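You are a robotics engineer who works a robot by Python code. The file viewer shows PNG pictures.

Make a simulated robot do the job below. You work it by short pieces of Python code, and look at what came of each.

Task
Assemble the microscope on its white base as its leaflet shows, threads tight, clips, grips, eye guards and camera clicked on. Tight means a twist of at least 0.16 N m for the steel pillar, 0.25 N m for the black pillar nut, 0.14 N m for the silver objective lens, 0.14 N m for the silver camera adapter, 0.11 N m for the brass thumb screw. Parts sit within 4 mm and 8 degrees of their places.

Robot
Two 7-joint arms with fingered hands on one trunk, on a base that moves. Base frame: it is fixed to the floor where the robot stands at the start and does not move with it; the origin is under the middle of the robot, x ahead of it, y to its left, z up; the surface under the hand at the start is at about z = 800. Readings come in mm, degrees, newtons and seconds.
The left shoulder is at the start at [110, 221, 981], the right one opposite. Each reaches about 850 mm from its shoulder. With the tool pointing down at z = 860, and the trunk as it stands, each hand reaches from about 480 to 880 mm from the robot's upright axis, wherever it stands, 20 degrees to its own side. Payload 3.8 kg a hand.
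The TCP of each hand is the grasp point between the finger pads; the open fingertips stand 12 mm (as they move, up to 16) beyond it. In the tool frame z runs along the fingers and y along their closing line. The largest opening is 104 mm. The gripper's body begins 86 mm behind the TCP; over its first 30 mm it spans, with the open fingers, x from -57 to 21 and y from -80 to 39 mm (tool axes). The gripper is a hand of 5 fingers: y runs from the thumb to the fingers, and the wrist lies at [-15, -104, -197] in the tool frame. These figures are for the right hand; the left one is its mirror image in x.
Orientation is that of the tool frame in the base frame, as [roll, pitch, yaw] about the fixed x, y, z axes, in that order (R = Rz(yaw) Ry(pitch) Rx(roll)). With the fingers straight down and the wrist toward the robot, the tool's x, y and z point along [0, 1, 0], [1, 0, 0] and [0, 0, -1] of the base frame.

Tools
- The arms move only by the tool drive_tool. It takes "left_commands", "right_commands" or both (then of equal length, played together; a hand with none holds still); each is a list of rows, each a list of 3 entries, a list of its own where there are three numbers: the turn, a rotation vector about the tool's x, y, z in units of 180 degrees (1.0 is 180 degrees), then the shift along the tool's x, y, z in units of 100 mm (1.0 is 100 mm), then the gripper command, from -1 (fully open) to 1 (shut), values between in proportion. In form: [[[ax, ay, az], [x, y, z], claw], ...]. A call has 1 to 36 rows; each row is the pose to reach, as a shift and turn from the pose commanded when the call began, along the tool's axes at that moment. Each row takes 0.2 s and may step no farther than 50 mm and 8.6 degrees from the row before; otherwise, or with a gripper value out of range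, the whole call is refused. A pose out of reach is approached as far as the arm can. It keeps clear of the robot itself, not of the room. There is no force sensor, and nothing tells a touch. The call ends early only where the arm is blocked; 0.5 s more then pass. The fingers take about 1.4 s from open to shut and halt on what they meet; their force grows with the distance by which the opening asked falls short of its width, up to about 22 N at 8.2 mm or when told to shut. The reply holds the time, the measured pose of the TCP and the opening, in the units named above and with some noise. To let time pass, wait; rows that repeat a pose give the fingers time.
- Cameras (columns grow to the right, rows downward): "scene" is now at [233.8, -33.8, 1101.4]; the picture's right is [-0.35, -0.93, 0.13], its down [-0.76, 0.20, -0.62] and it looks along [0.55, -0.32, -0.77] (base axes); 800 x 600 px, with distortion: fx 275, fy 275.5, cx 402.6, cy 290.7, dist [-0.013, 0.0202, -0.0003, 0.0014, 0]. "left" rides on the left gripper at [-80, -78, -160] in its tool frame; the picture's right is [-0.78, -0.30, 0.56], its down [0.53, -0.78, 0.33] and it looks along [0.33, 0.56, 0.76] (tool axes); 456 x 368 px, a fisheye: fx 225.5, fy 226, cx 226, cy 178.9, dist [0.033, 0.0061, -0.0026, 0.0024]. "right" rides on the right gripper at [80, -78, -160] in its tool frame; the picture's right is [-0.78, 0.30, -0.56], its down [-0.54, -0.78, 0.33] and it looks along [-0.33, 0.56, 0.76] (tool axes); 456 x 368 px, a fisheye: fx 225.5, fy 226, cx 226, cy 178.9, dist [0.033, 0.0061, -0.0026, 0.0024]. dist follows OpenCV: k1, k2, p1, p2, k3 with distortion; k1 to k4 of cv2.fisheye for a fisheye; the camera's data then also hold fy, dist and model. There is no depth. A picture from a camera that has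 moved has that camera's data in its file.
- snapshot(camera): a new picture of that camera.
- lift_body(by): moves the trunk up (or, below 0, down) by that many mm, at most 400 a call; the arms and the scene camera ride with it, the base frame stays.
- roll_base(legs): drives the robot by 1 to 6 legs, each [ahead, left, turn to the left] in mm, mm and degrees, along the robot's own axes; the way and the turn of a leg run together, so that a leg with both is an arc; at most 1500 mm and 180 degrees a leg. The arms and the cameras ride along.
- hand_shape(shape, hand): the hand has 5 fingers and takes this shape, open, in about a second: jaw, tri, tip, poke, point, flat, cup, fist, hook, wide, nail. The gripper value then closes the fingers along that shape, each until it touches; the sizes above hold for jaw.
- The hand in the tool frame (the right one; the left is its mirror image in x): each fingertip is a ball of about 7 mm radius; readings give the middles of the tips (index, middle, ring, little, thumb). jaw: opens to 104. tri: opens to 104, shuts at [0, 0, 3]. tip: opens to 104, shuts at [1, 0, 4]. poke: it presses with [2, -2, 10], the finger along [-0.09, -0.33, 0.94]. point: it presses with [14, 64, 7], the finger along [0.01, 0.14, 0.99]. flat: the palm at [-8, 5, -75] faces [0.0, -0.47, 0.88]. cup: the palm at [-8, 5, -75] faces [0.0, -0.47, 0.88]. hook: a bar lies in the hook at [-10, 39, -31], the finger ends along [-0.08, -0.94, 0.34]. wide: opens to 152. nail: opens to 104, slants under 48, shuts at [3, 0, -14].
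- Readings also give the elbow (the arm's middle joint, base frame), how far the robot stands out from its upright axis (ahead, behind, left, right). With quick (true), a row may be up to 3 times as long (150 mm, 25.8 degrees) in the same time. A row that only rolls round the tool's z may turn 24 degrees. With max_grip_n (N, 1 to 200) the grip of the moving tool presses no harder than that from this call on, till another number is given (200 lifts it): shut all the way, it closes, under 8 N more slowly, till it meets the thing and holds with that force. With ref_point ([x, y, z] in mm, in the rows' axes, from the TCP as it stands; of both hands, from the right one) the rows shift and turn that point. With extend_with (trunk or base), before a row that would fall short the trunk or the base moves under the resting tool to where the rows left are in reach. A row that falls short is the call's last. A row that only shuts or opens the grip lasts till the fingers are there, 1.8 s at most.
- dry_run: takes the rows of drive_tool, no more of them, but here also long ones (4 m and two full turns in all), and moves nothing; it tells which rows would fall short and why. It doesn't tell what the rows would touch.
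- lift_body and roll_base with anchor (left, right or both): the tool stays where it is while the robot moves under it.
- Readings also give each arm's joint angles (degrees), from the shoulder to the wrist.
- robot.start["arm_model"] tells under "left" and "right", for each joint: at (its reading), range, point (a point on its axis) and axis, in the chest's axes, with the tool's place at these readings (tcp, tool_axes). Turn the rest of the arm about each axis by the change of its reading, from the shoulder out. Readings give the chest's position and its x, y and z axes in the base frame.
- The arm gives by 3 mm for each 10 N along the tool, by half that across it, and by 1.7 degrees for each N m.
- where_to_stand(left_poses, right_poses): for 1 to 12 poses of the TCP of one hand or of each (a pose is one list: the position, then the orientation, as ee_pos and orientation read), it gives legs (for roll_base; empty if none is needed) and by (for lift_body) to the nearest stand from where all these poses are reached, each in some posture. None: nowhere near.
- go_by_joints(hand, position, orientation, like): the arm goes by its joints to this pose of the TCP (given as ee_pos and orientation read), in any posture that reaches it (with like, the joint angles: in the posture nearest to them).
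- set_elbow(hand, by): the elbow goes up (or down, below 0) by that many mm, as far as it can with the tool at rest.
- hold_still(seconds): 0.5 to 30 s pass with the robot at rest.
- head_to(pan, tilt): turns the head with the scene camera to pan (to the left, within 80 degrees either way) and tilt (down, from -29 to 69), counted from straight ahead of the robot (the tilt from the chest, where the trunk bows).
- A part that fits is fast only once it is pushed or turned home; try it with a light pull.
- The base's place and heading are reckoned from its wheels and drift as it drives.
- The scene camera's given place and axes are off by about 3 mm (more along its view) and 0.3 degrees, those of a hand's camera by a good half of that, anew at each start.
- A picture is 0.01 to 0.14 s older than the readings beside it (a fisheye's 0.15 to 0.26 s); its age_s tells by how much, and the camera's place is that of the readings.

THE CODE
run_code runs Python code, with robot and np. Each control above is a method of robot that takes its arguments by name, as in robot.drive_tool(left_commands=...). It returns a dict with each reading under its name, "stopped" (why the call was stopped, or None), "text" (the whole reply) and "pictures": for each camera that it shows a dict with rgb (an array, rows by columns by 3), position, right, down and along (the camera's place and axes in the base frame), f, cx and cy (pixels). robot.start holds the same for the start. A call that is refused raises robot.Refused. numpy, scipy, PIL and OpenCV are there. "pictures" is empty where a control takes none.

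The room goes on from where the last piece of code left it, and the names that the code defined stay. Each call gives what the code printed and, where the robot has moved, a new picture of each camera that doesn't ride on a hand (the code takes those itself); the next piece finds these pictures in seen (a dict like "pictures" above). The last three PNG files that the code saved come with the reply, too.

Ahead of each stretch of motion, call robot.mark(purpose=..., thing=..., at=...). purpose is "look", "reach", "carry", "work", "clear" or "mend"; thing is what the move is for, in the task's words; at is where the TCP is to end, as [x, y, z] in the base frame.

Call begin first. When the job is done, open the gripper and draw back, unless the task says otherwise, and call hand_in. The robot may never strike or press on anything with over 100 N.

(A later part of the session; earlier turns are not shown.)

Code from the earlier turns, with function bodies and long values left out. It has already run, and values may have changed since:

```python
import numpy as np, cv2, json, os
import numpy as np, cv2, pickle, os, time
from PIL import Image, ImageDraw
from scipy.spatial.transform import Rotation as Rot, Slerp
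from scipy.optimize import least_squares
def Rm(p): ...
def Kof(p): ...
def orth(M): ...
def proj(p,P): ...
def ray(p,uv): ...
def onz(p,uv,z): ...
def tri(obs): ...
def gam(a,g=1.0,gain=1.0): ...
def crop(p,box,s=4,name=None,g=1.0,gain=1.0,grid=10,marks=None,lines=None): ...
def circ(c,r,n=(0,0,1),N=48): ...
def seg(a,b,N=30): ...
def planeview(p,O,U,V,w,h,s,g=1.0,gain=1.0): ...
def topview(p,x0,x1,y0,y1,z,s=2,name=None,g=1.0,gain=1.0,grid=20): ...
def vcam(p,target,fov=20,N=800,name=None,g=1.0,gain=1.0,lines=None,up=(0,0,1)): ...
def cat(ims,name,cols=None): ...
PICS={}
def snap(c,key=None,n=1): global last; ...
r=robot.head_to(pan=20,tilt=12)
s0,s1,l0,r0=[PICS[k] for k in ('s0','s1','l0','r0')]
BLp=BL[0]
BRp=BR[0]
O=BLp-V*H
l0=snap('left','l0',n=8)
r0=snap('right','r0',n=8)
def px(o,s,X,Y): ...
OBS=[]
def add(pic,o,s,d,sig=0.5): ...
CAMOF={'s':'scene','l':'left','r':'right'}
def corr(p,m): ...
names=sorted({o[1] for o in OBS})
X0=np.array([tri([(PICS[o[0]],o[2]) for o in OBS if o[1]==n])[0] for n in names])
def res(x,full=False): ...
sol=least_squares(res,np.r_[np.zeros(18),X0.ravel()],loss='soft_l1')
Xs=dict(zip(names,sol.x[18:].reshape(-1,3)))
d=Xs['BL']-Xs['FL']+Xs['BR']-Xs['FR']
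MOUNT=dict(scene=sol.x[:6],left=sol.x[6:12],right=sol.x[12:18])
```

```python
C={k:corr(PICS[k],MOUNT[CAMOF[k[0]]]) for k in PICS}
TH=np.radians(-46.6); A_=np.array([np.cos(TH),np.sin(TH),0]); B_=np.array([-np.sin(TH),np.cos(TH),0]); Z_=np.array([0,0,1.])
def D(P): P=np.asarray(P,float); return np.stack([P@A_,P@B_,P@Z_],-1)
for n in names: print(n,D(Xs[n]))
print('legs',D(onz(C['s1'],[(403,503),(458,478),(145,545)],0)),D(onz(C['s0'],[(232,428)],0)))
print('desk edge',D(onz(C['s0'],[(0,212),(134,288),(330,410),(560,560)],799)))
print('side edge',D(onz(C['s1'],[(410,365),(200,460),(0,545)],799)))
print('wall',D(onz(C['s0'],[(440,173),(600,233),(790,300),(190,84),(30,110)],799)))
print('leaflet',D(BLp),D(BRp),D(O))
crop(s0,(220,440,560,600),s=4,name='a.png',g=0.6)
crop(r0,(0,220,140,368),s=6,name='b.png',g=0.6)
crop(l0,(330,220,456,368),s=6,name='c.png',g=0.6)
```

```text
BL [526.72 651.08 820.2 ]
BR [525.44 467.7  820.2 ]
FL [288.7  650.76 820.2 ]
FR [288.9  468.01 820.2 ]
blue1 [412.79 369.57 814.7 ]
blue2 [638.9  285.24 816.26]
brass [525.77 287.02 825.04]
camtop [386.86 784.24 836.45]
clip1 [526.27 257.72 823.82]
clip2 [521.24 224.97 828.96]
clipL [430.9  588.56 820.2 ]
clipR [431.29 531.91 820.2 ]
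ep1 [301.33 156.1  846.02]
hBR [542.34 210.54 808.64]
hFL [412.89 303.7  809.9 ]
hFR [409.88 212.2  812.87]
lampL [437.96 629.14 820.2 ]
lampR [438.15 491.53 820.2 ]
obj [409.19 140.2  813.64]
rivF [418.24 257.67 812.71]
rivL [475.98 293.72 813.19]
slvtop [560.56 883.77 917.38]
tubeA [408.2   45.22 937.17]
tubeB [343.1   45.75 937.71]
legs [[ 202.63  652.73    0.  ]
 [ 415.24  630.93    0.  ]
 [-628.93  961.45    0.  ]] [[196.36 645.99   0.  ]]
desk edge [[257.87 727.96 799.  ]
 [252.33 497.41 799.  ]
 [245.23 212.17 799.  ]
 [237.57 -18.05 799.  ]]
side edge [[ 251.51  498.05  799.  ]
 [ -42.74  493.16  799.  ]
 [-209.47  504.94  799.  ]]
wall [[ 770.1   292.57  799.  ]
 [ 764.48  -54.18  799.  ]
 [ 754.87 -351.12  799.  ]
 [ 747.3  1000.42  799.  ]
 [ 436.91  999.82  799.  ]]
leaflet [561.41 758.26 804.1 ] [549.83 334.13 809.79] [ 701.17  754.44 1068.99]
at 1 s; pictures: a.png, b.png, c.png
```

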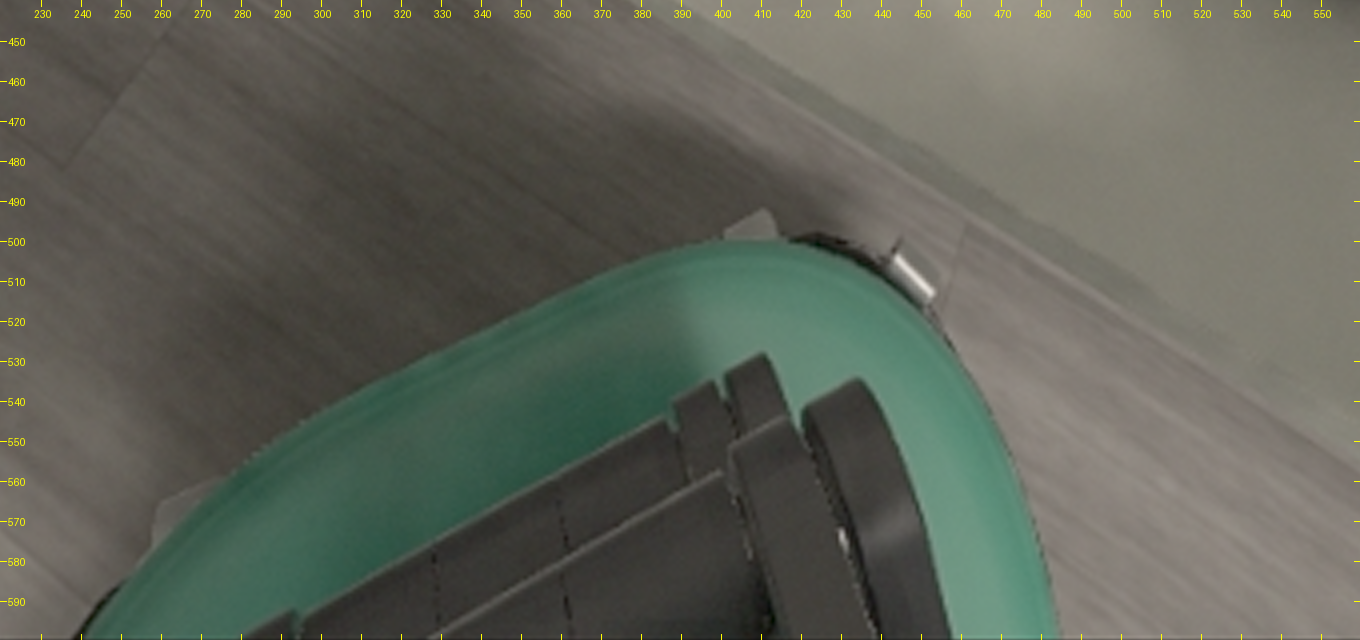

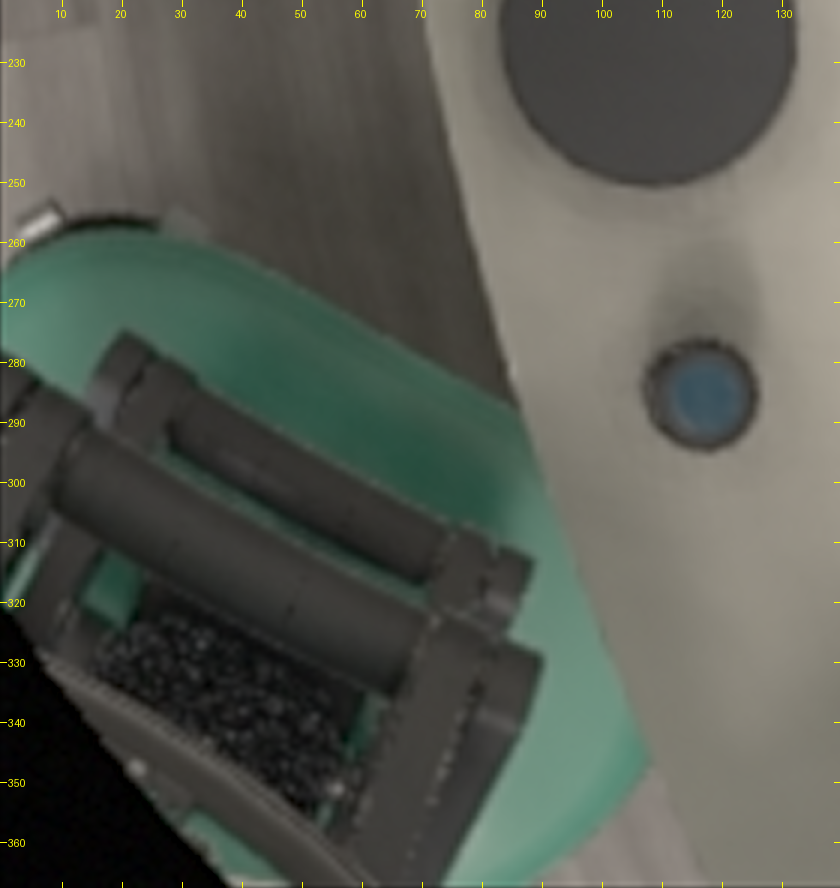

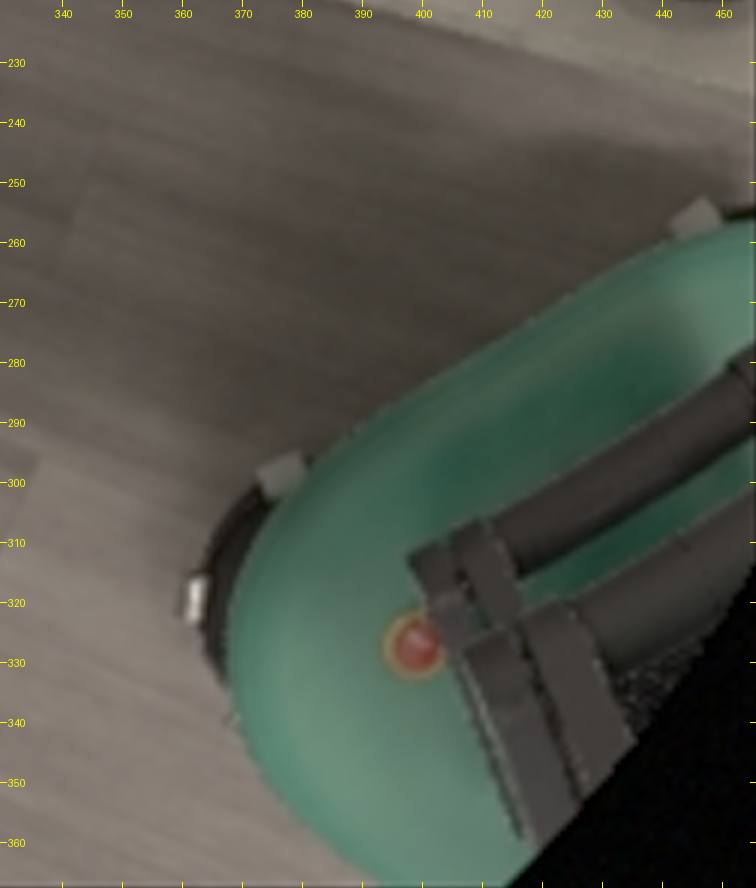

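```python
print('R lamp',tri([(C['s0'],px((220,440),4,764,210)),(C['l0'],px((330,220),6,702,198))]))
print('L lamp',tri([(C['s0'],px((220,440),4,160,503)),(C['l0'],px((330,220),6,297,453))]))
print('L white',tri([(C['r0'],px((0,220),6,40,222)),(C['l0'],px((330,220),6,195,598))]))
print('kneeR',tri([(C['s0'],px((220,440),4,862,378)),(C['r0'],px((0,220),6,543,657))]))
print('kneeR2',tri([(C['s0'],px((220,440),4,766,353)),(C['r0'],px((0,220),6,533,560))]))
print('kneeL2',tri([(C['l0'],px((330,220),6,408,555)),(C['r0'],px((0,220),6,125,331))]))
kin = r'''
AM=robot.start['arm_model']
def rot(ax,deg):
    ax=np.asarray(ax,float); ax=ax/np.linalg.norm(ax); t=np.radians(deg); K=np.array([[0,-ax[2],ax[1]],[ax[2],0,-ax[0]],[-ax[1],ax[0],0]])
    return np.eye(3)+np.sin(t)*K+(1-np.cos(t))*K@K
def rpy2R(o): return Rot.from_euler('xyz',o,degrees=True).as_matrix()
def R2rpy(R): return Rot.from_matrix(R).as_euler('xyz',degrees=True)
def rvec(R): return Rot.from_matrix(R).as_rotvec()
def chest_of(r): return np.array(r['chest position'],float),orth(np.array(r['chest axes'],float).T)
_AM={h:dict(at=np.array(m['at']),pt=np.array(m['point']),ax=np.array(m['axis'])/np.linalg.norm(m['axis'],axis=1,keepdims=True),tcp=np.array(m['tcp']),R=orth(np.array(m['tool_axes']).T),rng=np.array(m['range'])) for h,m in AM.items()}
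def fk(h,q,ch,full=False):
    m=_AM[h]; t,R=ch; t=t.copy(); P=[];AX=[]
    for i in range(7):
        p=R@m['pt'][i]+t; a=R@m['ax'][i]; P.append(p); AX.append(a)
        Q=rot(a,q[i]-m['at'][i]); R=Q@R; t=Q@(t-p)+p
    tcp=R@m['tcp']+t; Rt=R@m['R']
    if full: return tcp,Rt,np.array(P),np.array(AX)
    return tcp,Rt
def ik(h,p,R,ch,q0,it=60,margin=1.0,qn=None):
    m=_AM[h]; lo=m['rng'][:,0]+margin; hi=m['rng'][:,1]-margin; q=np.clip(np.array(q0,float),lo,hi)
    for k in range(it):
        t,Rt,P,AX=fk(h,q,ch,True); e=np.r_[(p-t)/200,rvec(R@Rt.T)]
        if np.abs(e).max()<3e-4: break
        J=np.vstack([np.cross(AX,t-P).T/200,AX.T]); w=np.ones(7)
        for rep in range(3):
            Jw=J*w; dq=w*(Jw.T@np.linalg.solve(Jw@Jw.T+1e-3*np.eye(6),e))
            bad=((q<=lo+1e-6)&(dq<0))|((q>=hi-1e-6)&(dq>0))
            if not bad.any(): break
            w[bad]=0
        dq=np.degrees(dq); s=min(1,15/max(np.abs(dq).max(),1e-9)); q=np.clip(q+dq*s,lo,hi)
    return q,np.linalg.norm(e[:3])*200+np.degrees(np.linalg.norm(e[3:]))
def Rdown(yaw):  # yaw: heading of the tool's y (fingers' side), 0 = wrist toward -x
    return rot([0,0,1],yaw)@np.array([[0,1,0],[1,0,0],[0,0,-1.]])
def Ryz(y,z):
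    z=np.array(z,float); z/=np.linalg.norm(z); y=np.array(y,float); y=y-z*(y@z); y/=np.linalg.norm(y); return np.array([np.cross(y,z),y,z]).T
'''
exec(kin)
last=robot.snapshot(camera='left'); ch=chest_of(last)
for h in ('left','right'):
    t,R,P,AX=fk(h,last[h+'_joint angles'],ch,True); print(t,R2rpy(R),'\n',P,'\n',(P-t)@R)
def yawrange(h,p,ch,Rf=Rdown,c=0):
    q0=np.array(last[h+'_joint angles']); q,e=ik(h,np.array(p,float),Rf(c),ch,q0,200)
    if e>1: return None
    out=[]
    for s in (-1,1):
        qq=q.copy(); y=c
        while abs(y-c)<300:
            q2,e=ik(h,np.array(p,float),Rf(y+5*s),ch,qq)
            if e>1: break
            qq=q2;y+=5*s
        out.append((y,qq.round()))
    return out
for h in ('right','left'):
    for p in ([748,24,995],[648,24,995],[548,24,995],[548,-100,995],[490,45,965],[420,-50,805]):
        print(h,p,yawrange(h,p,ch))
```

```text
R lamp (array([ 227.04, -189.79,  160.12]), [[0.1, -0.4], [-0.0, 0.2]])
L lamp (array([233.49, 165.54, 253.49]), [[1.8, -4.7], [-0.2, 1.6]])
L white (array([160.59, 274.4 , 159.89]), [[-0.3, 0.2], [-0.0, -0.3]])
kneeR (array([ 178.82, -127.9 ,  620.95]), [[-0.3, -0.1], [0.1, 0.1]])
kneeR2 (array([ 178.96, -127.24,  418.84]), [[-0.3, -0.0], [0.1, 0.1]])
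kneeL2 (array([178.16, 127.91, 413.33]), [[0.0, 0.0], [0.0, -0.0]])
Traceback (most recent call last):
  File "code10", line 45, in <module>
    last=robot.snapshot(camera='left'); ch=chest_of(last)
                                           ~~~~~~~~^^^^^^
KeyError: 'chest position'
at 1 s; pictures: none, as the robot has not moved
```

```python
print(last.keys())
def parse(r):
    o={}
    for ln in r['text'].split('\n'):
        if ': ' in ln:
            k,v=ln.split(': ',1)
            try: o[k]=json.loads(v)
            except Exception: o[k]=v
    o['stopped']=r.get('stopped'); o['text']=r['text']
    return o
def state(): return parse(robot.snapshot(camera='left'))
last=state(); ch=chest_of(last)
for h in ('left','right'):
    t,R,P,AX=fk(h,last[h+'_joint angles'],ch,True); print(t,R2rpy(R),'\n',P,'\n',(P-t)@R)
def yawrange(h,p,ch,Rf=Rdown,c=0):
    q0=np.array(last[h+'_joint angles']); q,e=ik(h,np.array(p,float),Rf(c),ch,q0,200)
    if e>1: return None
    out=[]
    for s in (-1,1):
        qq=q.copy(); y=c
        while abs(y-c)<300:
            q2,e=ik(h,np.array(p,float),Rf(y+5*s),ch,qq)
            if e>1: break
            qq=q2;y+=5*s
        out.append((y,qq.round()))
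    return out
for h in ('right','left'):
    for p in ([748,24,995],[648,24,995],[548,24,995],[548,-100,995],[490,45,965],[420,-50,805]):
        print(h,p,yawrange(h,p,ch))
```

```text
dict_keys(['stopped', 'text', 'taken', 'pictures'])
Traceback (most recent call last):
  File "code11", line 13, in <module>
    last=state(); ch=chest_of(last)
                     ~~~~~~~~^^^^^^
KeyError: 'chest position'
at 1 s; pictures: none, as the robot has not moved
```

```python
r_=robot.snapshot(camera='left'); print(repr(r_['text']), r_['taken'])
print(open('now.json').read()[:1500])
print([m for m in dir(robot) if not m.startswith('_')])
print(r.keys() if isinstance(r,dict) else type(r))
```

```text
'taken' 
{"scene": "pics/012_scene"}
['Refused', 'start']
dict_keys(['stopped', 'text', 't', 'left_ee_pos', 'left_orientation', 'left_finger_gap', 'left_shape', 'left_fingertips', 'left_joint angles', 'left_elbow', 'right_ee_pos', 'right_orientation', 'right_finger_gap', 'right_shape', 'right_fingertips', 'right_joint angles', 'right_elbow', 'trunk travel left (down, up)', 'robot x, y, heading', 'stands out', 'chest position', 'chest axes', 'head pan, tilt', 'pictures'])
at 1 s; pictures: none, as the robot has not moved
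```

```python
last=r; ch=chest_of(last)
for h in ('left','right'):
    t,R,P,AX=fk(h,last[h+'_joint angles'],ch,True); print(t,R2rpy(R),'\n',P,'\n',(P-t)@R)
def yawrange(h,p,ch,Rf=Rdown,c=0):
    q0=np.array(last[h+'_joint angles']); q,e=ik(h,np.array(p,float),Rf(c),ch,q0,200)
    if e>1: return None
    out=[]
    for s in (-1,1):
        qq=q.copy(); y=c
        while abs(y-c)<300:
            q2,e=ik(h,np.array(p,float),Rf(y+5*s),ch,qq)
            if e>1: break
            qq=q2;y+=5*s
        out.append((y,qq.round()))
    return out
for h in ('right','left'):
    for p in ([748,24,995],[648,24,995],[548,24,995],[548,-100,995],[490,45,965],[420,-50,805]):
        print(h,p,yawrange(h,p,ch))
d=robot.dry_run(right_commands=[[[0,0,0],[0.8,0.1,2.8],-1]]); print(d)
print(robot.where_to_stand(left_poses=[[1027,200,900,180,0,90],[1050,105,815,180,0,90]],right_poses=[[748,24,995,180,0,90],[552,-46,810,180,0,90]]))
```

```text
[ 468.3   232.85 1116.67] [-179.89   -0.04   89.94] 
 [[ 108.82  152.    981.11]
 [ 108.82  221.    981.11]
 [ 154.11  293.37 1000.7 ]
 [ 271.21  448.57 1070.16]
 [ 313.14  397.72 1157.02]
 [ 364.19  247.85 1314.15]
 [ 397.24  247.84 1270.17]] 
 [[ -81.3  -359.14  136.19]
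 [ -12.3  -359.21  136.24]
 [  60.13 -314.03  116.61]
 [ 215.49 -197.22   47.02]
 [ 164.74 -155.4   -39.95]
 [  15.02 -104.5  -197.27]
 [  15.01  -71.37 -153.35]]
[ 409.62 -129.46 1089.14] [179.95   0.01  90.  ] 
 [[ 108.82 -152.2   981.11]
 [ 108.82 -221.2   981.11]
 [ 161.89 -284.66 1009.89]
 [ 294.48 -415.35 1099.38]
 [ 311.37 -335.98 1172.13]
 [ 305.01 -144.45 1286.27]
 [ 338.19 -144.45 1242.38]] 
 [[ -22.7  -300.89  107.78]
 [ -91.7  -300.89  107.79]
 [-155.17 -247.8    79.07]
 [-285.88 -115.14  -10.29]
 [-206.53  -98.19  -83.04]
 [ -15.02 -104.44 -197.22]
 [ -15.02  -71.3  -153.31]]
right [748, 24, 995] [(-5, array([130., -14., -79.,  17.,  68., -80.,  36.])), (30, array([128.,  -8., -69.,  18.,  79., -75.,  -3.]))]
right [648, 24, 995] [(-65, array([ 136.,  -22.,  -97.,   20.,   75., -114.,   95.])), (95, array([125.,  -2., -60.,  25., 104., -98., -59.]))]
right [548, 24, 995] [(-90, array([ 161.,  -21., -138.,   49.,  139., -114.,  129.])), (145, array([ 131.,    1.,  -88.,   37.,  140., -114.,  -92.]))]
right [548, -100, 995] [(-110, array([ 165.,   -4., -142.,   65.,  140., -114.,  143.])), (150, array([ 145.,   17., -118.,   52.,  160., -114., -110.]))]
right [490, 45, 965] [(-105, array([ 165.,  -22., -137.,   59.,  153., -114.,  151.])), (175, array([ 142.,   -3., -112.,   51.,  161., -114., -119.]))]
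right [420, -50, 805] [(-120, array([ 168.,  -13., -143.,  101.,  159.,  -83.,  171.])), (5, array([114.,  44., -88., 143.,  58., -93.,  93.]))]
left [748, 24, 995] [(-45, array([128.,  -5., -61.,  11.,  83., -79., -27.])), (25, array([130., -12., -79.,  19.,  59., -88.,  52.]))]
left [648, 24, 995] [(-100, array([ 124.,    3.,  -58.,   26.,  103., -104.,  -66.])), (75, array([ 142.,  -15., -117.,   29.,   98., -114.,  104.]))]
left [548, 24, 995] [(-150, array([ 139.,    7., -107.,   43.,  156., -114., -103.])), (100, array([ 163.,  -15., -141.,   56.,  142., -114.,  136.]))]
left [548, -100, 995] [(-135, array([ 126.,  -15.,  -59.,   20.,  110., -114.,  -82.])), (65, array([ 152.,  -22., -112.,   44.,  110., -114.,  117.]))]
left [490, 45, 965] [(-180, array([ 149.,   10., -119.,   66.,  160., -114., -129.])), (130, array([ 167.,   -9., -143.,   70.,  159., -114.,  168.]))]
left [420, -50, 805] [(-260, array([ 129.,   -5., -102.,   87.,  114., -114., -171.])), (105, array([ 160.,  -21., -131.,   85.,  150.,  -92.,  171.]))]
{'stopped': None, 'text': 'every row is in reach\nright fingertips at the last pose, as now bent (base frame): [[478.0, -43.0, 805.0], [479.0, -60.0, 804.0], [479.0, -77.0, 808.0], [477.0, -92.0, 827.0], [361.0, -49.0, 806.0]]', 'every row is in reach': '', 'right fingertips at the last pose, as now bent (base frame)': [[478.0, -43.0, 805.0], [479.0, -60.0, 804.0], [479.0, -77.0, 808.0], [477.0, -92.0, 827.0], [361.0, -49.0, 806.0]], 'pictures': {}}
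{'stopped': None, 'text': 'legs: [[300.0, 150.0, 0.0], [0.0, 0.0, -60.0]]\nby: 100.0', 'legs': [[300.0, 150.0, 0.0], [0.0, 0.0, -60.0]], 'by': 100.0, 'pictures': {}}
at 1 s; pictures: scene
```

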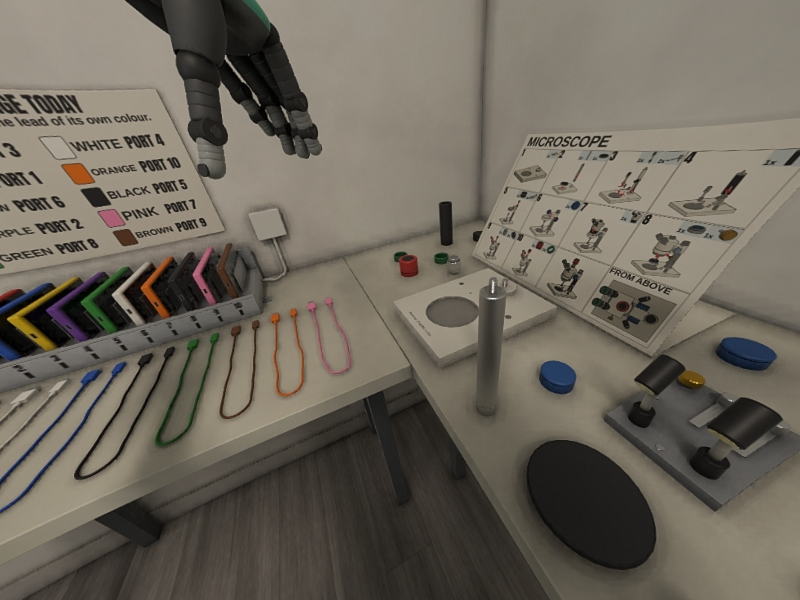

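```python
LOG=[]
def upd(r,show=True):
    global last
    if 'right_ee_pos' in r:
        last=r; LOG.append({k:v for k,v in r.items() if k not in ('pictures','text')})
    if show:
        if r.get('stopped'): print('STOPPED',r['stopped'])
        t0=r['text'].split('\nt: ')[0] if not r['text'].startswith('t: ') else ''
        if t0: print('TXT',t0)
    return r
def brief(r=None):
    r=r or last
    for k in r:
        if k not in ('pictures','text','stopped'): print(k,r[k])
robot.mark(purpose='reach',thing='steel pillar',at=[490,45,965])
upd(robot.lift_body(by=150)); brief()
```

```text
t 4.0
left_ee_pos [470.5, 233.5, 1265.8]
left_orientation [-179.8, 0.0, 90.0]
left_finger_gap 103.6
left_shape jaw
left_fingertips [[-5.8, 57.6, 2.0], [10.7, 59.1, 4.3], [28.0, 59.7, 0.5], [42.6, 57.1, -19.1], [0.2, -59.2, 1.3]]
left_joint angles [107.0, 48.8, -45.7, 100.5, 75.4, -114.9, 41.6]
left_elbow [251.4, 428.1, 1213.9]
right_ee_pos [411.4, -129.6, 1235.2]
right_orientation [-180.0, 0.3, 89.9]
right_finger_gap 103.6
right_shape jaw
right_fingertips [[5.6, 58.6, 3.4], [-10.9, 59.2, 3.9], [-28.8, 59.3, 0.0], [-43.0, 56.8, -19.2], [-0.7, -58.8, 2.2]]
right_joint angles [112.6, 42.7, -54.0, 114.2, 82.9, -115.2, 64.7]
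right_elbow [265.9, -401.5, 1237.1]
trunk travel left (down, up) [-234.0, 223.0]
robot x, y, heading [-3.6, -2.3, 0.1]
stands out [547.0, 360.0, 507.0, 477.0]
chest position [8.7, -1.0, 1162.1]
chest axes [[0.9914, 0.0, -0.1311], [0.0, 1.0, -0.0001], [0.1311, 0.0001, 0.9914]]
head pan, tilt [20.0, 12.1]
at 4 s; pictures: scene
```

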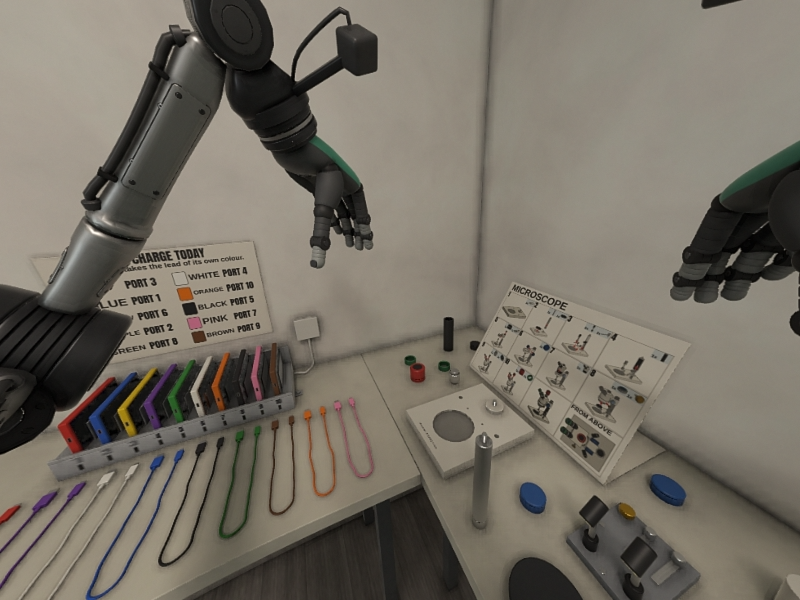

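```python
fitlib = r'''
from scipy.ndimage import map_coordinates
def unit(v): v=np.asarray(v,float); return v/np.linalg.norm(v)
def basis(n):
    n=unit(n); a=unit(np.cross(n,[1,0,0] if abs(n[0])<.9 else [0,1,0])); return a,np.cross(n,a),n
def e_circ(p,c,r,n=(0,0,1),arc=None,N=28):
    # arc=(a0,a1) degrees about the direction toward the camera; 'near','far'
    n=unit(n); c=np.asarray(c,float); v=p['position']-c; a=v-n*(v@n); d=np.linalg.norm(a); a=a/d; b=np.cross(n,a)
    lim=np.degrees(np.arccos(min(0.95,r/max(d,1e-6))))
    if arc is None: t=np.linspace(0,360,N,endpoint=False)
    elif arc=='near': t=np.linspace(-lim+8,lim-8,N//2)
    elif arc=='far': t=np.linspace(lim+8,360-lim-8,N//2)
    else: t=np.linspace(arc[0],arc[1],N//2)
    t=np.radians(t)[:,None]
    return c+r*(np.cos(t)*a+np.sin(t)*b), -np.sin(t)*a+np.cos(t)*b
def e_sil(p,c0,c1,r,N=10,side=(1,-1),r1=None):
    c0=np.asarray(c0,float);c1=np.asarray(c1,float); n=unit(c1-c0); v=p['position']-c0; a=v-n*(v@n); d=np.linalg.norm(a); a/=d; b=np.cross(n,a)
    r1=r if r1 is None else r1
    cs=min(0.98,r/d); sn=np.sqrt(1-cs*cs)
    P=np.vstack([np.linspace(c0+r*(cs*a+s*sn*b),c1+r1*(cs*a+s*sn*b),N) for s in side])
    return P,np.tile(n,(len(P),1))
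def e_line(a,b,N=12,t0=0.06,t1=0.94):
    a=np.asarray(a,float);b=np.asarray(b,float); return a+np.linspace(t0,t1,N)[:,None]*(b-a),np.tile(unit(b-a),(N,1))
def prep(p):
    if 'lin' not in p: p['lin']=(p['rgb'].astype(np.float32)/255)
    return p['lin']
def find_edges(p,uv,nr,R,thr=0.012):
    img=prep(p); st=0.25; s=np.arange(-R-1.5,R+1.51,st); tg=np.stack([-nr[:,1],nr[:,0]],1)
    prof=0
    for k in (-0.8,0,0.8):
        Q=(uv[:,None,:]+s[None,:,None]*nr[:,None,:]+k*tg[:,None,:]).astype(np.float32)
        prof=prof+cv2.remap(img,Q[...,0],Q[...,1],cv2.INTER_CUBIC,borderMode=cv2.BORDER_REPLICATE)/3
    g=np.linalg.norm(prof[:,4:]-prof[:,:-4],axis=2)/np.sqrt(3); sg=s[2:-2]
    pk=(g[:,1:-1]>=g[:,:-2])&(g[:,1:-1]>g[:,2:])&(np.abs(sg[1:-1])<=R)
    sc=np.where(pk,np.sqrt(g[:,1:-1])*np.exp(-0.5*(sg[1:-1]/R)**2),-1); i=sc.argmax(1)+1; j=np.arange(len(uv))
    a,b,c=g[j,i-1],g[j,i],g[j,i+1]; off=np.clip(0.5*(a-c)/np.minimum(a-2*b+c,-1e-9),-1,1)
    d=sg[i]+off*st; H,W=img.shape[:2]
    ok=(sc.max(1)>0)&(b>thr)&(uv[:,0]>2)&(uv[:,0]<W-3)&(uv[:,1]>2)&(uv[:,1]<H-3)
    if 'mask' in p:
        ok&=p['mask'][np.clip(uv[:,1].round().astype(int),0,H-1),np.clip(uv[:,0].round().astype(int),0,W-1)]==0
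    return d,ok*np.minimum(1,b/(3*thr))
def efit(model,x0,sig,pics,Rs=(3,2,1.5,1.2),camf=None,extra=None,verbose=True,thr=0.012,fs=0.3):
    # model(x,pic,key)-> list of (P,T); x0, sig dicts (sig 0 = fixed); camf(x,key)->corrected pic
    free=[k for k in x0 if sig.get(k,0)>0]; v0=np.array([x0[k] for k in free],float); sg=np.array([sig[k] for k in free],float)
    mk=lambda v:{**x0,**dict(zip(free,v))}
    camf=camf or (lambda x,k:pics[k])
    def pts(x,k):
        c=camf(x,k); E=model(x,c,k)
        return c,np.vstack([e[0] for e in E]),np.vstack([e[1] for e in E])
    v=v0.copy()
    for k in pics: prep(pics[k])
    for R in Rs:
        x=mk(v); M={}
        for k in pics:
            c,P,T=pts(x,k); uv=proj(c,P); t=proj(c,P+0.2*T)-uv; t/=np.linalg.norm(t,axis=1,keepdims=True)+1e-12; nr=np.stack([t[:,1],-t[:,0]],1)
            d,w=find_edges(pics[k],uv,nr,R,thr); M[k]=(uv+d[:,None]*nr,nr,w)
        def rs(v,per=False):
            x=mk(v); o={}
            for k in pics:
                c,P,T=pts(x,k); q,nr,w=M[k]; o[k]=((proj(c,P)-q)*nr).sum(1)*w
            if per: return o
            r=np.concatenate(list(o.values())); f=max(fs,R/5)
            r=np.sign(r)*f*np.sqrt(np.log1p((r/f)**2))/0.3
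            return np.r_[r,(v-v0)/sg,extra(x) if extra else []]
        s=least_squares(rs,v,x_scale=np.minimum(sg,1),max_nfev=15); v=s.x
    x=mk(v); sd=np.sqrt(np.diag(np.linalg.pinv(s.jac.T@s.jac)))
    if verbose:
        print(' '.join(f'{k}={x[k]:.2f}±{e:.2f}' for k,e in zip(free,sd)))
        o=rs(v,True); print('  ',{k:(int((M[k][2]>0).sum()),len(o[k]),round(float(np.median(np.abs(o[k][M[k][2]>0]))),2) if (M[k][2]>0).any() else None) for k in o})
    efit.last=(model,x,pics,camf,M)
    return x
def eshow(name=None,N=520,pad=1.25,keys=None,g=0.75,cols=3,fitres=None,found=False):
    model,x,pics,camf,M=fitres or efit.last; ims=[]
    for k in (keys or pics):
        c=camf(x,k); E=model(x,c,k); P=np.vstack([e[0] for e in E]); d=P-c['position']; d/=np.linalg.norm(d,axis=1,keepdims=True)
        ctr=(P.max(0)+P.min(0))/2; a=unit(ctr-c['position']); fov=max(2*np.degrees(np.arccos((d@a).min()))*pad,6)
        q=vcam(c,ctr,fov,N,g=g,lines=[e[0] for e in E]); ImageDraw.Draw(q['im']).text((5,5),k,fill=(255,255,0)); ims.append(q['im'])
    if name: cat(ims,name,min(cols,len(ims)))
    return ims
def oshow(model,x,pics,name=None,**kw): return eshow(name,fitres=(model,x,pics,lambda x,k:pics[k],None),**kw)
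'''
exec(fitlib)
snap('scene','s2',n=6); snap('left','l1',n=6); snap('right','r1',n=6)
def baseframe(x):
    t=np.radians(x['yaw']); a=np.array([np.cos(t),np.sin(t),0]); b=np.array([-np.sin(t),np.cos(t),0]); o=np.array([x['x'],x['y'],x['z']])
    return lambda u,v,w=0:o+u*a+v*b+w*Z_
def m_base(x,p,k):
    F=baseframe(x); L,W=x['L']/2,x['W']/2
    E=[e_line(F(-L,W),F(-L,-W),20),e_line(F(-L,-W),F(L,-W),20),e_line(F(L,-W),F(L,W),20),e_line(F(L,W),F(-L,W),20),e_circ(p,F(x['su'],0),x['sr'],N=40)]
    for s in (1,-1): E.append(e_circ(p,F(x['lu'],s*x['lv']),x['lr'],N=8))
    E.append(e_circ(p,F(x['pu'],0,x['bh']),x['br'],arc='near',N=20))
    return E
ctr=np.mean([Xs[k] for k in ('FL','FR','BL','BR')],0)
xb=dict(x=ctr[0],y=ctr[1],z=820.2,yaw=-46.6,L=237,W=183,su=-34,sr=46.5,lu=30.6,lv=68.8,lr=5,pu=88,br=22,bh=8)
for c in MOUNT:
    for i in range(6): xb[f'{c}{i}']=MOUNT[c][i]
camM=lambda x,k:corr(PICS[k],np.array([x[f'{CAMOF[k[0]]}{i}'] for i in range(6)]))
C={k:corr(PICS[k],MOUNT[CAMOF[k[0]]]) for k in PICS}
oshow(m_base,xb,{k:C[k] for k in ('s0','s1','s2','l0','l1','r0')},'a.png',N=560,pad=1.05)
```

```text
at 4 s; pictures: a.png
```

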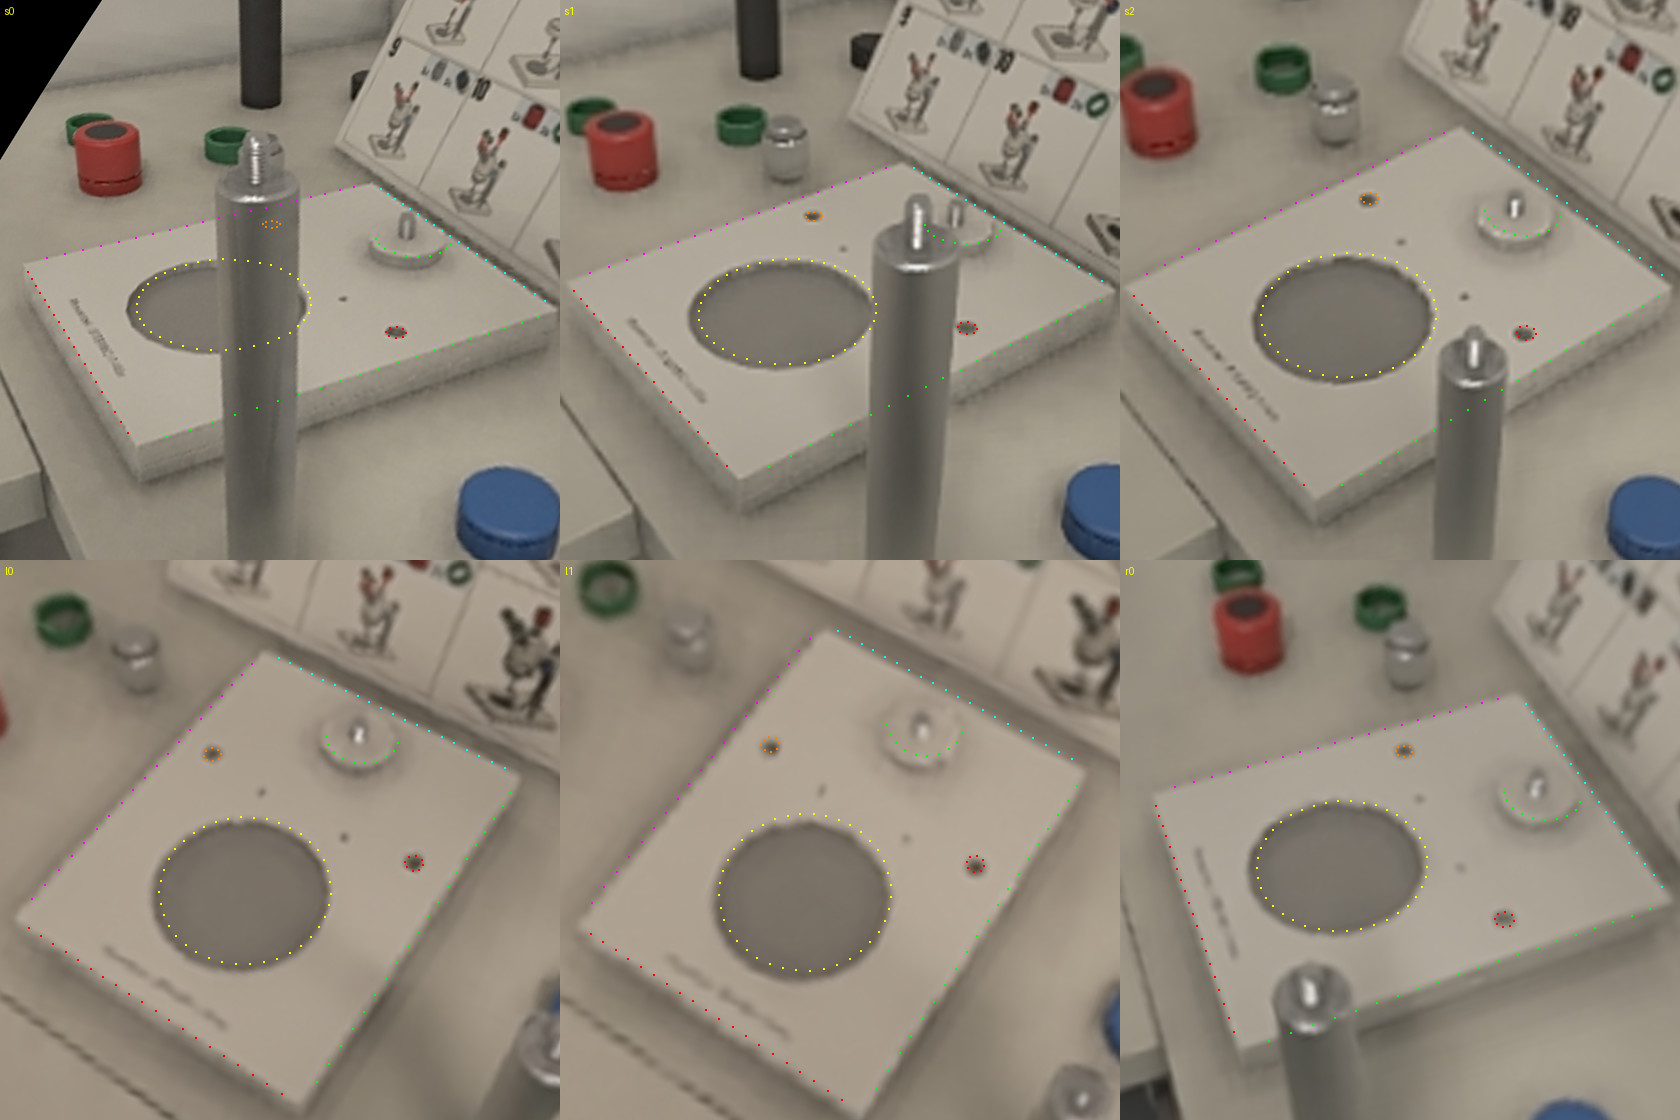

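```python
xb.update(su=-37,sr=47.5,bh=6,pu=86)
sb=dict(x=3,y=3,z=3,yaw=1,L=3,W=3,su=3,sr=2,lu=2,lv=2,lr=1,pu=3,br=2,bh=2)
KS=('s0','s1','s2','l0','l1','r0','r1')
xb=efit(m_base,xb,sb,{k:C[k] for k in KS},Rs=(2.5,2,1.5))
def axis(x): return unit([np.tan(np.radians(x.get('tx',0))),np.tan(np.radians(x.get('ty',0))),1])
def m_cyl(x,p,k):
    n=axis(x); c=np.array([x['x'],x['y'],x['z']]); h=x['h']; r=x['r']
    E=[e_circ(p,c+n*h,r,n,arc='far'),e_circ(p,c,r,n,arc='near')]
    if h>12: E.append(e_sil(p,c+n*2,c+n*(h-2),r,N=int(min(20,h/5))))
    return E
print(onz(C['s2'],(480,523),799),onz(C['s1'],(486,407),799),onz(C['s0'],(243,297),799))
print(tri([(C['s0'],(171,157)),(C['s1'],(492,292)),(C['l0'],(397,151.5)),(C['r0'],(94.5,119.7))]))
xp=dict(x=492,y=47,z=799,h=143,r=12.5)
oshow(m_cyl,xp,{k:C[k] for k in KS[:6]},'a.png',N=560,pad=1.3)
print(onz(C['s0'],(330,328),805),onz(C['s1'],(588,497),805),onz(C['r0'],(107.7,225.4),805))
```

```text
x=686.03±0.14 y=88.77±0.06 z=820.69±0.11 yaw=-46.54±0.04 L=237.37±0.15 W=182.14±0.15 su=-37.96±0.10 sr=47.84±0.06 lu=30.69±0.16 lv=68.59±0.15 lr=4.76±0.10 pu=83.58±0.26 br=20.81±0.25 bh=7.87±0.33
   {'s0': (118, 146, 0.09), 's1': (141, 146, 0.1), 's2': (143, 146, 0.32), 'l0': (146, 146, 0.2), 'l1': (146, 146, 0.54), 'r0': (146, 146, 0.15), 'r1': (146, 146, 0.7)}
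[485.    38.96 799.  ] [487.71  40.48 799.  ] [489.98  42.36 799.  ]
(array([488.93,  41.11, 974.66]), [[-0.7, 0.1], [0.2, 0.2], [0.1, -0.1], [0.1, -0.1]])
[412.67 -51.05 805.  ] [411.09 -56.6  805.  ] [411.33 -51.99 805.  ]
at 4 s; pictures: a.png
```

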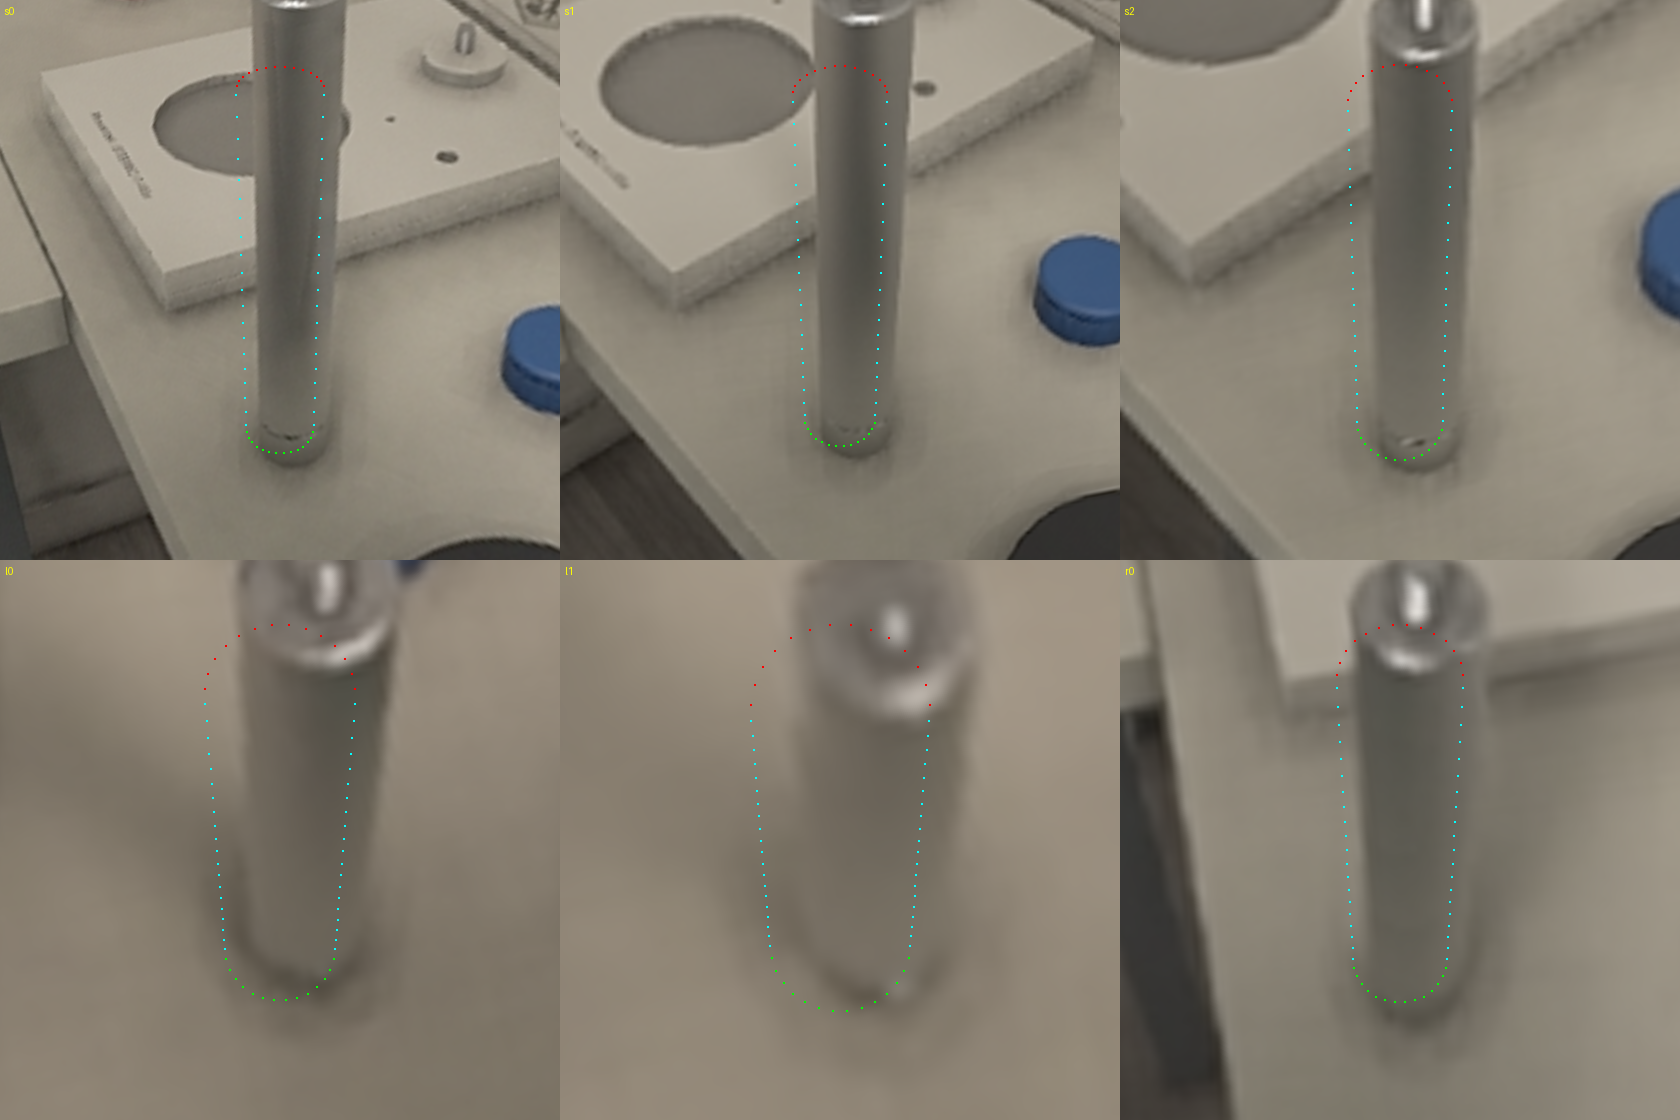

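```python
def m_disc(x,p,k):
    c=np.array([x['x'],x['y'],x['z']]); return [e_circ(p,c,x['r'],axis(x),N=24)]
OBJ={}
def fitobj(name,model,x0,sig,keys,show=None,Rs=(3,2,1.5,1.2),**kw):
    x=efit(model,x0,sig,{k:C[k] for k in keys},Rs=Rs); OBJ[name]=(model,x,sig,keys)
    return eshow(show,**kw)
ims=[]
ims+=fitobj('pillar',m_cyl,dict(x=489,y=41,z=799,h=175,r=12.5),dict(x=3,y=3,h=3,r=1,z=1),KS,N=240)
ims+=fitobj('plate',m_cyl,dict(x=411.3,y=-52,z=799,h=6,r=47),dict(x=3,y=3,h=2,r=1,z=1),('s0','s1','r0','r1','l1'),N=240)
ims+=fitobj('blue1',m_cyl,dict(x=552,y=-46,z=799,h=16,r=21),dict(x=3,y=3,h=2,r=2,z=1),KS,N=240)
ims+=fitobj('blue2',m_cyl,dict(x=646,y=-268,z=799,h=16,r=21),dict(x=3,y=3,h=2,r=2,z=1),('s0','s1','s2','l0','r0','l1'),N=240)
ims+=fitobj('cam',m_cyl,dict(x=835.6,y=257.8,z=799,h=37.5,r=22),dict(x=3,y=3,h=2,r=2,z=1),KS,N=240)
ims+=fitobj('sleeve',m_cyl,dict(x=1027,y=200,z=799,h=118,r=17),dict(x=4,y=3,h=2,r=2,z=1),KS,N=240)
cat(ims,'a.png',7)
```

```text
x=489.40±0.08 y=41.24±0.03 z=795.84±0.19 h=178.84±0.20 r=12.50±0.03
   {'s0': (62, 68, 0.17), 's1': (66, 68, 0.16), 's2': (65, 68, 0.24), 'l0': (62, 68, 0.21), 'l1': (61, 68, 0.24), 'r0': (65, 68, 0.24), 'r1': (53, 68, 0.45)}
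x=411.50±0.15 y=-51.97±0.08 z=805.52±0.38 h=7.34±0.47 r=47.66±0.10
   {'s0': (28, 28, 0.1), 's1': (28, 28, 0.12), 'r0': (28, 28, 0.13), 'r1': (26, 28, 0.81), 'l1': (28, 28, 0.2)}
x=553.61±0.18 y=-46.23±0.07 z=796.48±0.27 h=18.09±0.29 r=20.90±0.07
   {'s0': (34, 34, 0.14), 's1': (34, 34, 0.08), 's2': (34, 34, 0.49), 'l0': (30, 34, 0.14), 'l1': (34, 34, 0.33), 'r0': (34, 34, 0.13), 'r1': (27, 34, 0.48)}
x=649.51±0.28 y=-269.79±0.22 z=797.05±0.29 h=18.24±0.24 r=20.76±0.08
   {'s0': (34, 34, 0.13), 's1': (34, 34, 0.2), 's2': (24, 34, 0.6), 'l0': (33, 34, 0.22), 'r0': (34, 34, 0.16), 'l1': (33, 34, 0.25)}
Traceback (most recent call last):
  File "code17", line 13, in <module>
    ims+=fitobj('cam',m_cyl,dict(x=835.6,y=257.8,z=799,h=37.5,r=22),dict(x=3,y=3,h=2,r=2,z=1),KS,N=240)
         ~~~~~~^^^^^^^^^^^^^^^^^^^^^^^^^^^^^^^^^^^^^^^^^^^^^^^^^^^^^^^^^^^^^^^^^^^^^^^^^^^^^^^^^^^^^^^^
  File "code17", line 6, in fitobj
    x=efit(model,x0,sig,{k:C[k] for k in keys},Rs=Rs); OBJ[name]=(model,x,sig,keys)
ValueError: operands could not be broadcast together with shapes (44,2) (42,2)
at 4 s; pictures: none, as the robot has not moved
```

```python
def m_cyl(x,p,k):
    n=axis(x); c=np.array([x['x'],x['y'],x['z']]); h=x['h']; r=x['r']
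    E=[e_circ(p,c+n*h,r,n,arc='far'),e_circ(p,c,r,n,arc='near')]
    ns=int(x.get('ns',4))
    if ns: E.append(e_sil(p,c+n*2,c+n*(h-2),r,N=ns))
    return E
OBJ['pillar'][1]['ns']=20; OBJ['plate'][1]['ns']=0
ims=[]
ims+=fitobj('cam',m_cyl,dict(x=835.6,y=257.8,z=799,h=37.5,r=22),dict(x=3,y=3,h=2,r=2,z=1),KS,N=240)
ims+=fitobj('sleeve',m_cyl,dict(x=1027,y=200,z=799,h=118,r=17,ns=14),dict(x=4,y=3,h=2,r=2,z=1),KS,N=240)
xb2={k:v for k,v in xb.items() if not k[-1].isdigit()}
OBJ['base']=(m_base,xb2,sb,KS)
def joint(names,picsig=(0.15,0.03),Rs=(2,1.5,1.2),msig=1):
    x0={};sg={};keys=sorted({k for n in names for k in OBJ[n][3]})
    for n in names:
        m,x,s,ks=OBJ[n]
        for k in x: x0[n+'.'+k]=x[k]; sg[n+'.'+k]=s.get(k,0)
    for c in MOUNT:
        for i in range(6): x0[f'{c}{i}']=MOUNT[c][i]; sg[f'{c}{i}']=50
    for k in keys:
        for i in range(6): x0[f'{k}_{i}']=0; sg[f'{k}_{i}']=picsig[i//3]
    def model(x,p,k):
        E=[]
        for n in names:
            m,xx,s,ks=OBJ[n]
            if k in ks: E+=m({q:x[n+'.'+q] for q in xx},p,k)
        return E
    camf=lambda x,k:corr(PICS[k],np.array([x[f'{CAMOF[k[0]]}{i}']+x[f'{k}_{i}'] for i in range(6)]))
    PS=dict(scene=[2,2,3.5,.25,.25,.25],left=[1.2,1.2,2,.15,.15,.15],right=[1.2,1.2,2,.15,.15,.15])
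    ex=lambda x:np.array([x[f'{c}{i}']/PS[c][i] for c in PS for i in range(6)])*msig
    x=efit(model,x0,sg,{k:PICS[k] for k in keys},Rs=Rs,camf=camf,extra=ex,verbose=False)
    for n in names: print(n,{q:round(x[n+'.'+q],2) for q in OBJ[n][1] if sg[n+'.'+q]>0})
    for c in MOUNT: print(c,np.array([x[f'{c}{i}'] for i in range(6)]))
    for k in keys: print(k,np.array([x[f'{k}_{i}'] for i in range(6)]))
    return x
t0=time.time(); xj=joint(list(OBJ),msig=2); print(time.time()-t0)
cat(ims,'a.png',7)
```

```text
x=832.59±0.42 y=256.55±0.20 z=797.33±0.27 h=39.28±0.25 r=22.40±0.11
   {'s0': (36, 36, 0.16), 's1': (36, 36, 0.2), 's2': (36, 36, 0.28), 'l0': (36, 36, 0.21), 'l1': (35, 36, 0.42), 'r0': (35, 36, 0.37), 'r1': (31, 36, 0.85)}
x=1026.00±0.47 y=199.81±0.13 z=797.18±0.26 h=120.36±0.22 r=17.42±0.08
   {'s0': (56, 56, 0.16), 's1': (56, 56, 0.17), 's2': (56, 56, 0.39), 'l0': (56, 56, 0.13), 'l1': (48, 56, 0.17), 'r0': (38, 56, 0.14), 'r1': (56, 56, 0.66)}
pillar {'x': np.float64(488.5), 'y': np.float64(41.24), 'z': np.float64(796.38), 'h': np.float64(178.61), 'r': np.float64(12.43)}
plate {'x': np.float64(410.57), 'y': np.float64(-51.44), 'z': np.float64(807.73), 'h': np.float64(6.26), 'r': np.float64(47.55)}
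blue1 {'x': np.float64(552.15), 'y': np.float64(-45.91), 'z': np.float64(797.46), 'h': np.float64(18.06), 'r': np.float64(20.75)}
blue2 {'x': np.float64(647.26), 'y': np.float64(-268.21), 'z': np.float64(798.13), 'h': np.float64(18.32), 'r': np.float64(20.56)}
cam {'x': np.float64(829.17), 'y': np.float64(254.88), 'z': np.float64(798.08), 'h': np.float64(39.1), 'r': np.float64(22.18)}
sleeve {'x': np.float64(1018.82), 'y': np.float64(197.94), 'z': np.float64(798.59), 'h': np.float64(119.22), 'r': np.float64(17.1)}
base {'x': np.float64(683.19), 'y': np.float64(88.34), 'z': np.float64(821.77), 'yaw': np.float64(-46.58), 'L': np.float64(235.47), 'W': np.float64(180.67), 'su': np.float64(-37.56), 'sr': np.float64(47.45), 'lu': np.float64(30.51), 'lv': np.float64(68.09), 'lr': np.float64(4.61), 'pu': np.float64(82.78), 'br': np.float64(20.82), 'bh': np.float64(7.88)}
scene [ 0.33  1.4   6.03 -0.15 -0.13 -0.15]
left [ 1.14  0.84  0.38 -0.17  0.2   0.06]
right [ 0.74 -0.03  0.23 -0.11 -0.13 -0.09]
l0 [ 0.16  0.11  0.17 -0.07  0.06  0.03]
l1 [-0.09 -0.06 -0.16  0.04 -0.03 -0.02]
r0 [ 0.1  -0.26  0.21  0.02  0.05  0.04]
r1 [-0.05  0.26 -0.21 -0.03 -0.07 -0.06]
s0 [-0.12 -0.02 -0.1  -0.01 -0.04 -0.  ]
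s1 [ 0.22  0.15  0.46 -0.02  0.01  0.02]
s2 [-0.1  -0.1  -0.31  0.02  0.03 -0.02]
108.7950279712677
at 4 s; pictures: a.png
```

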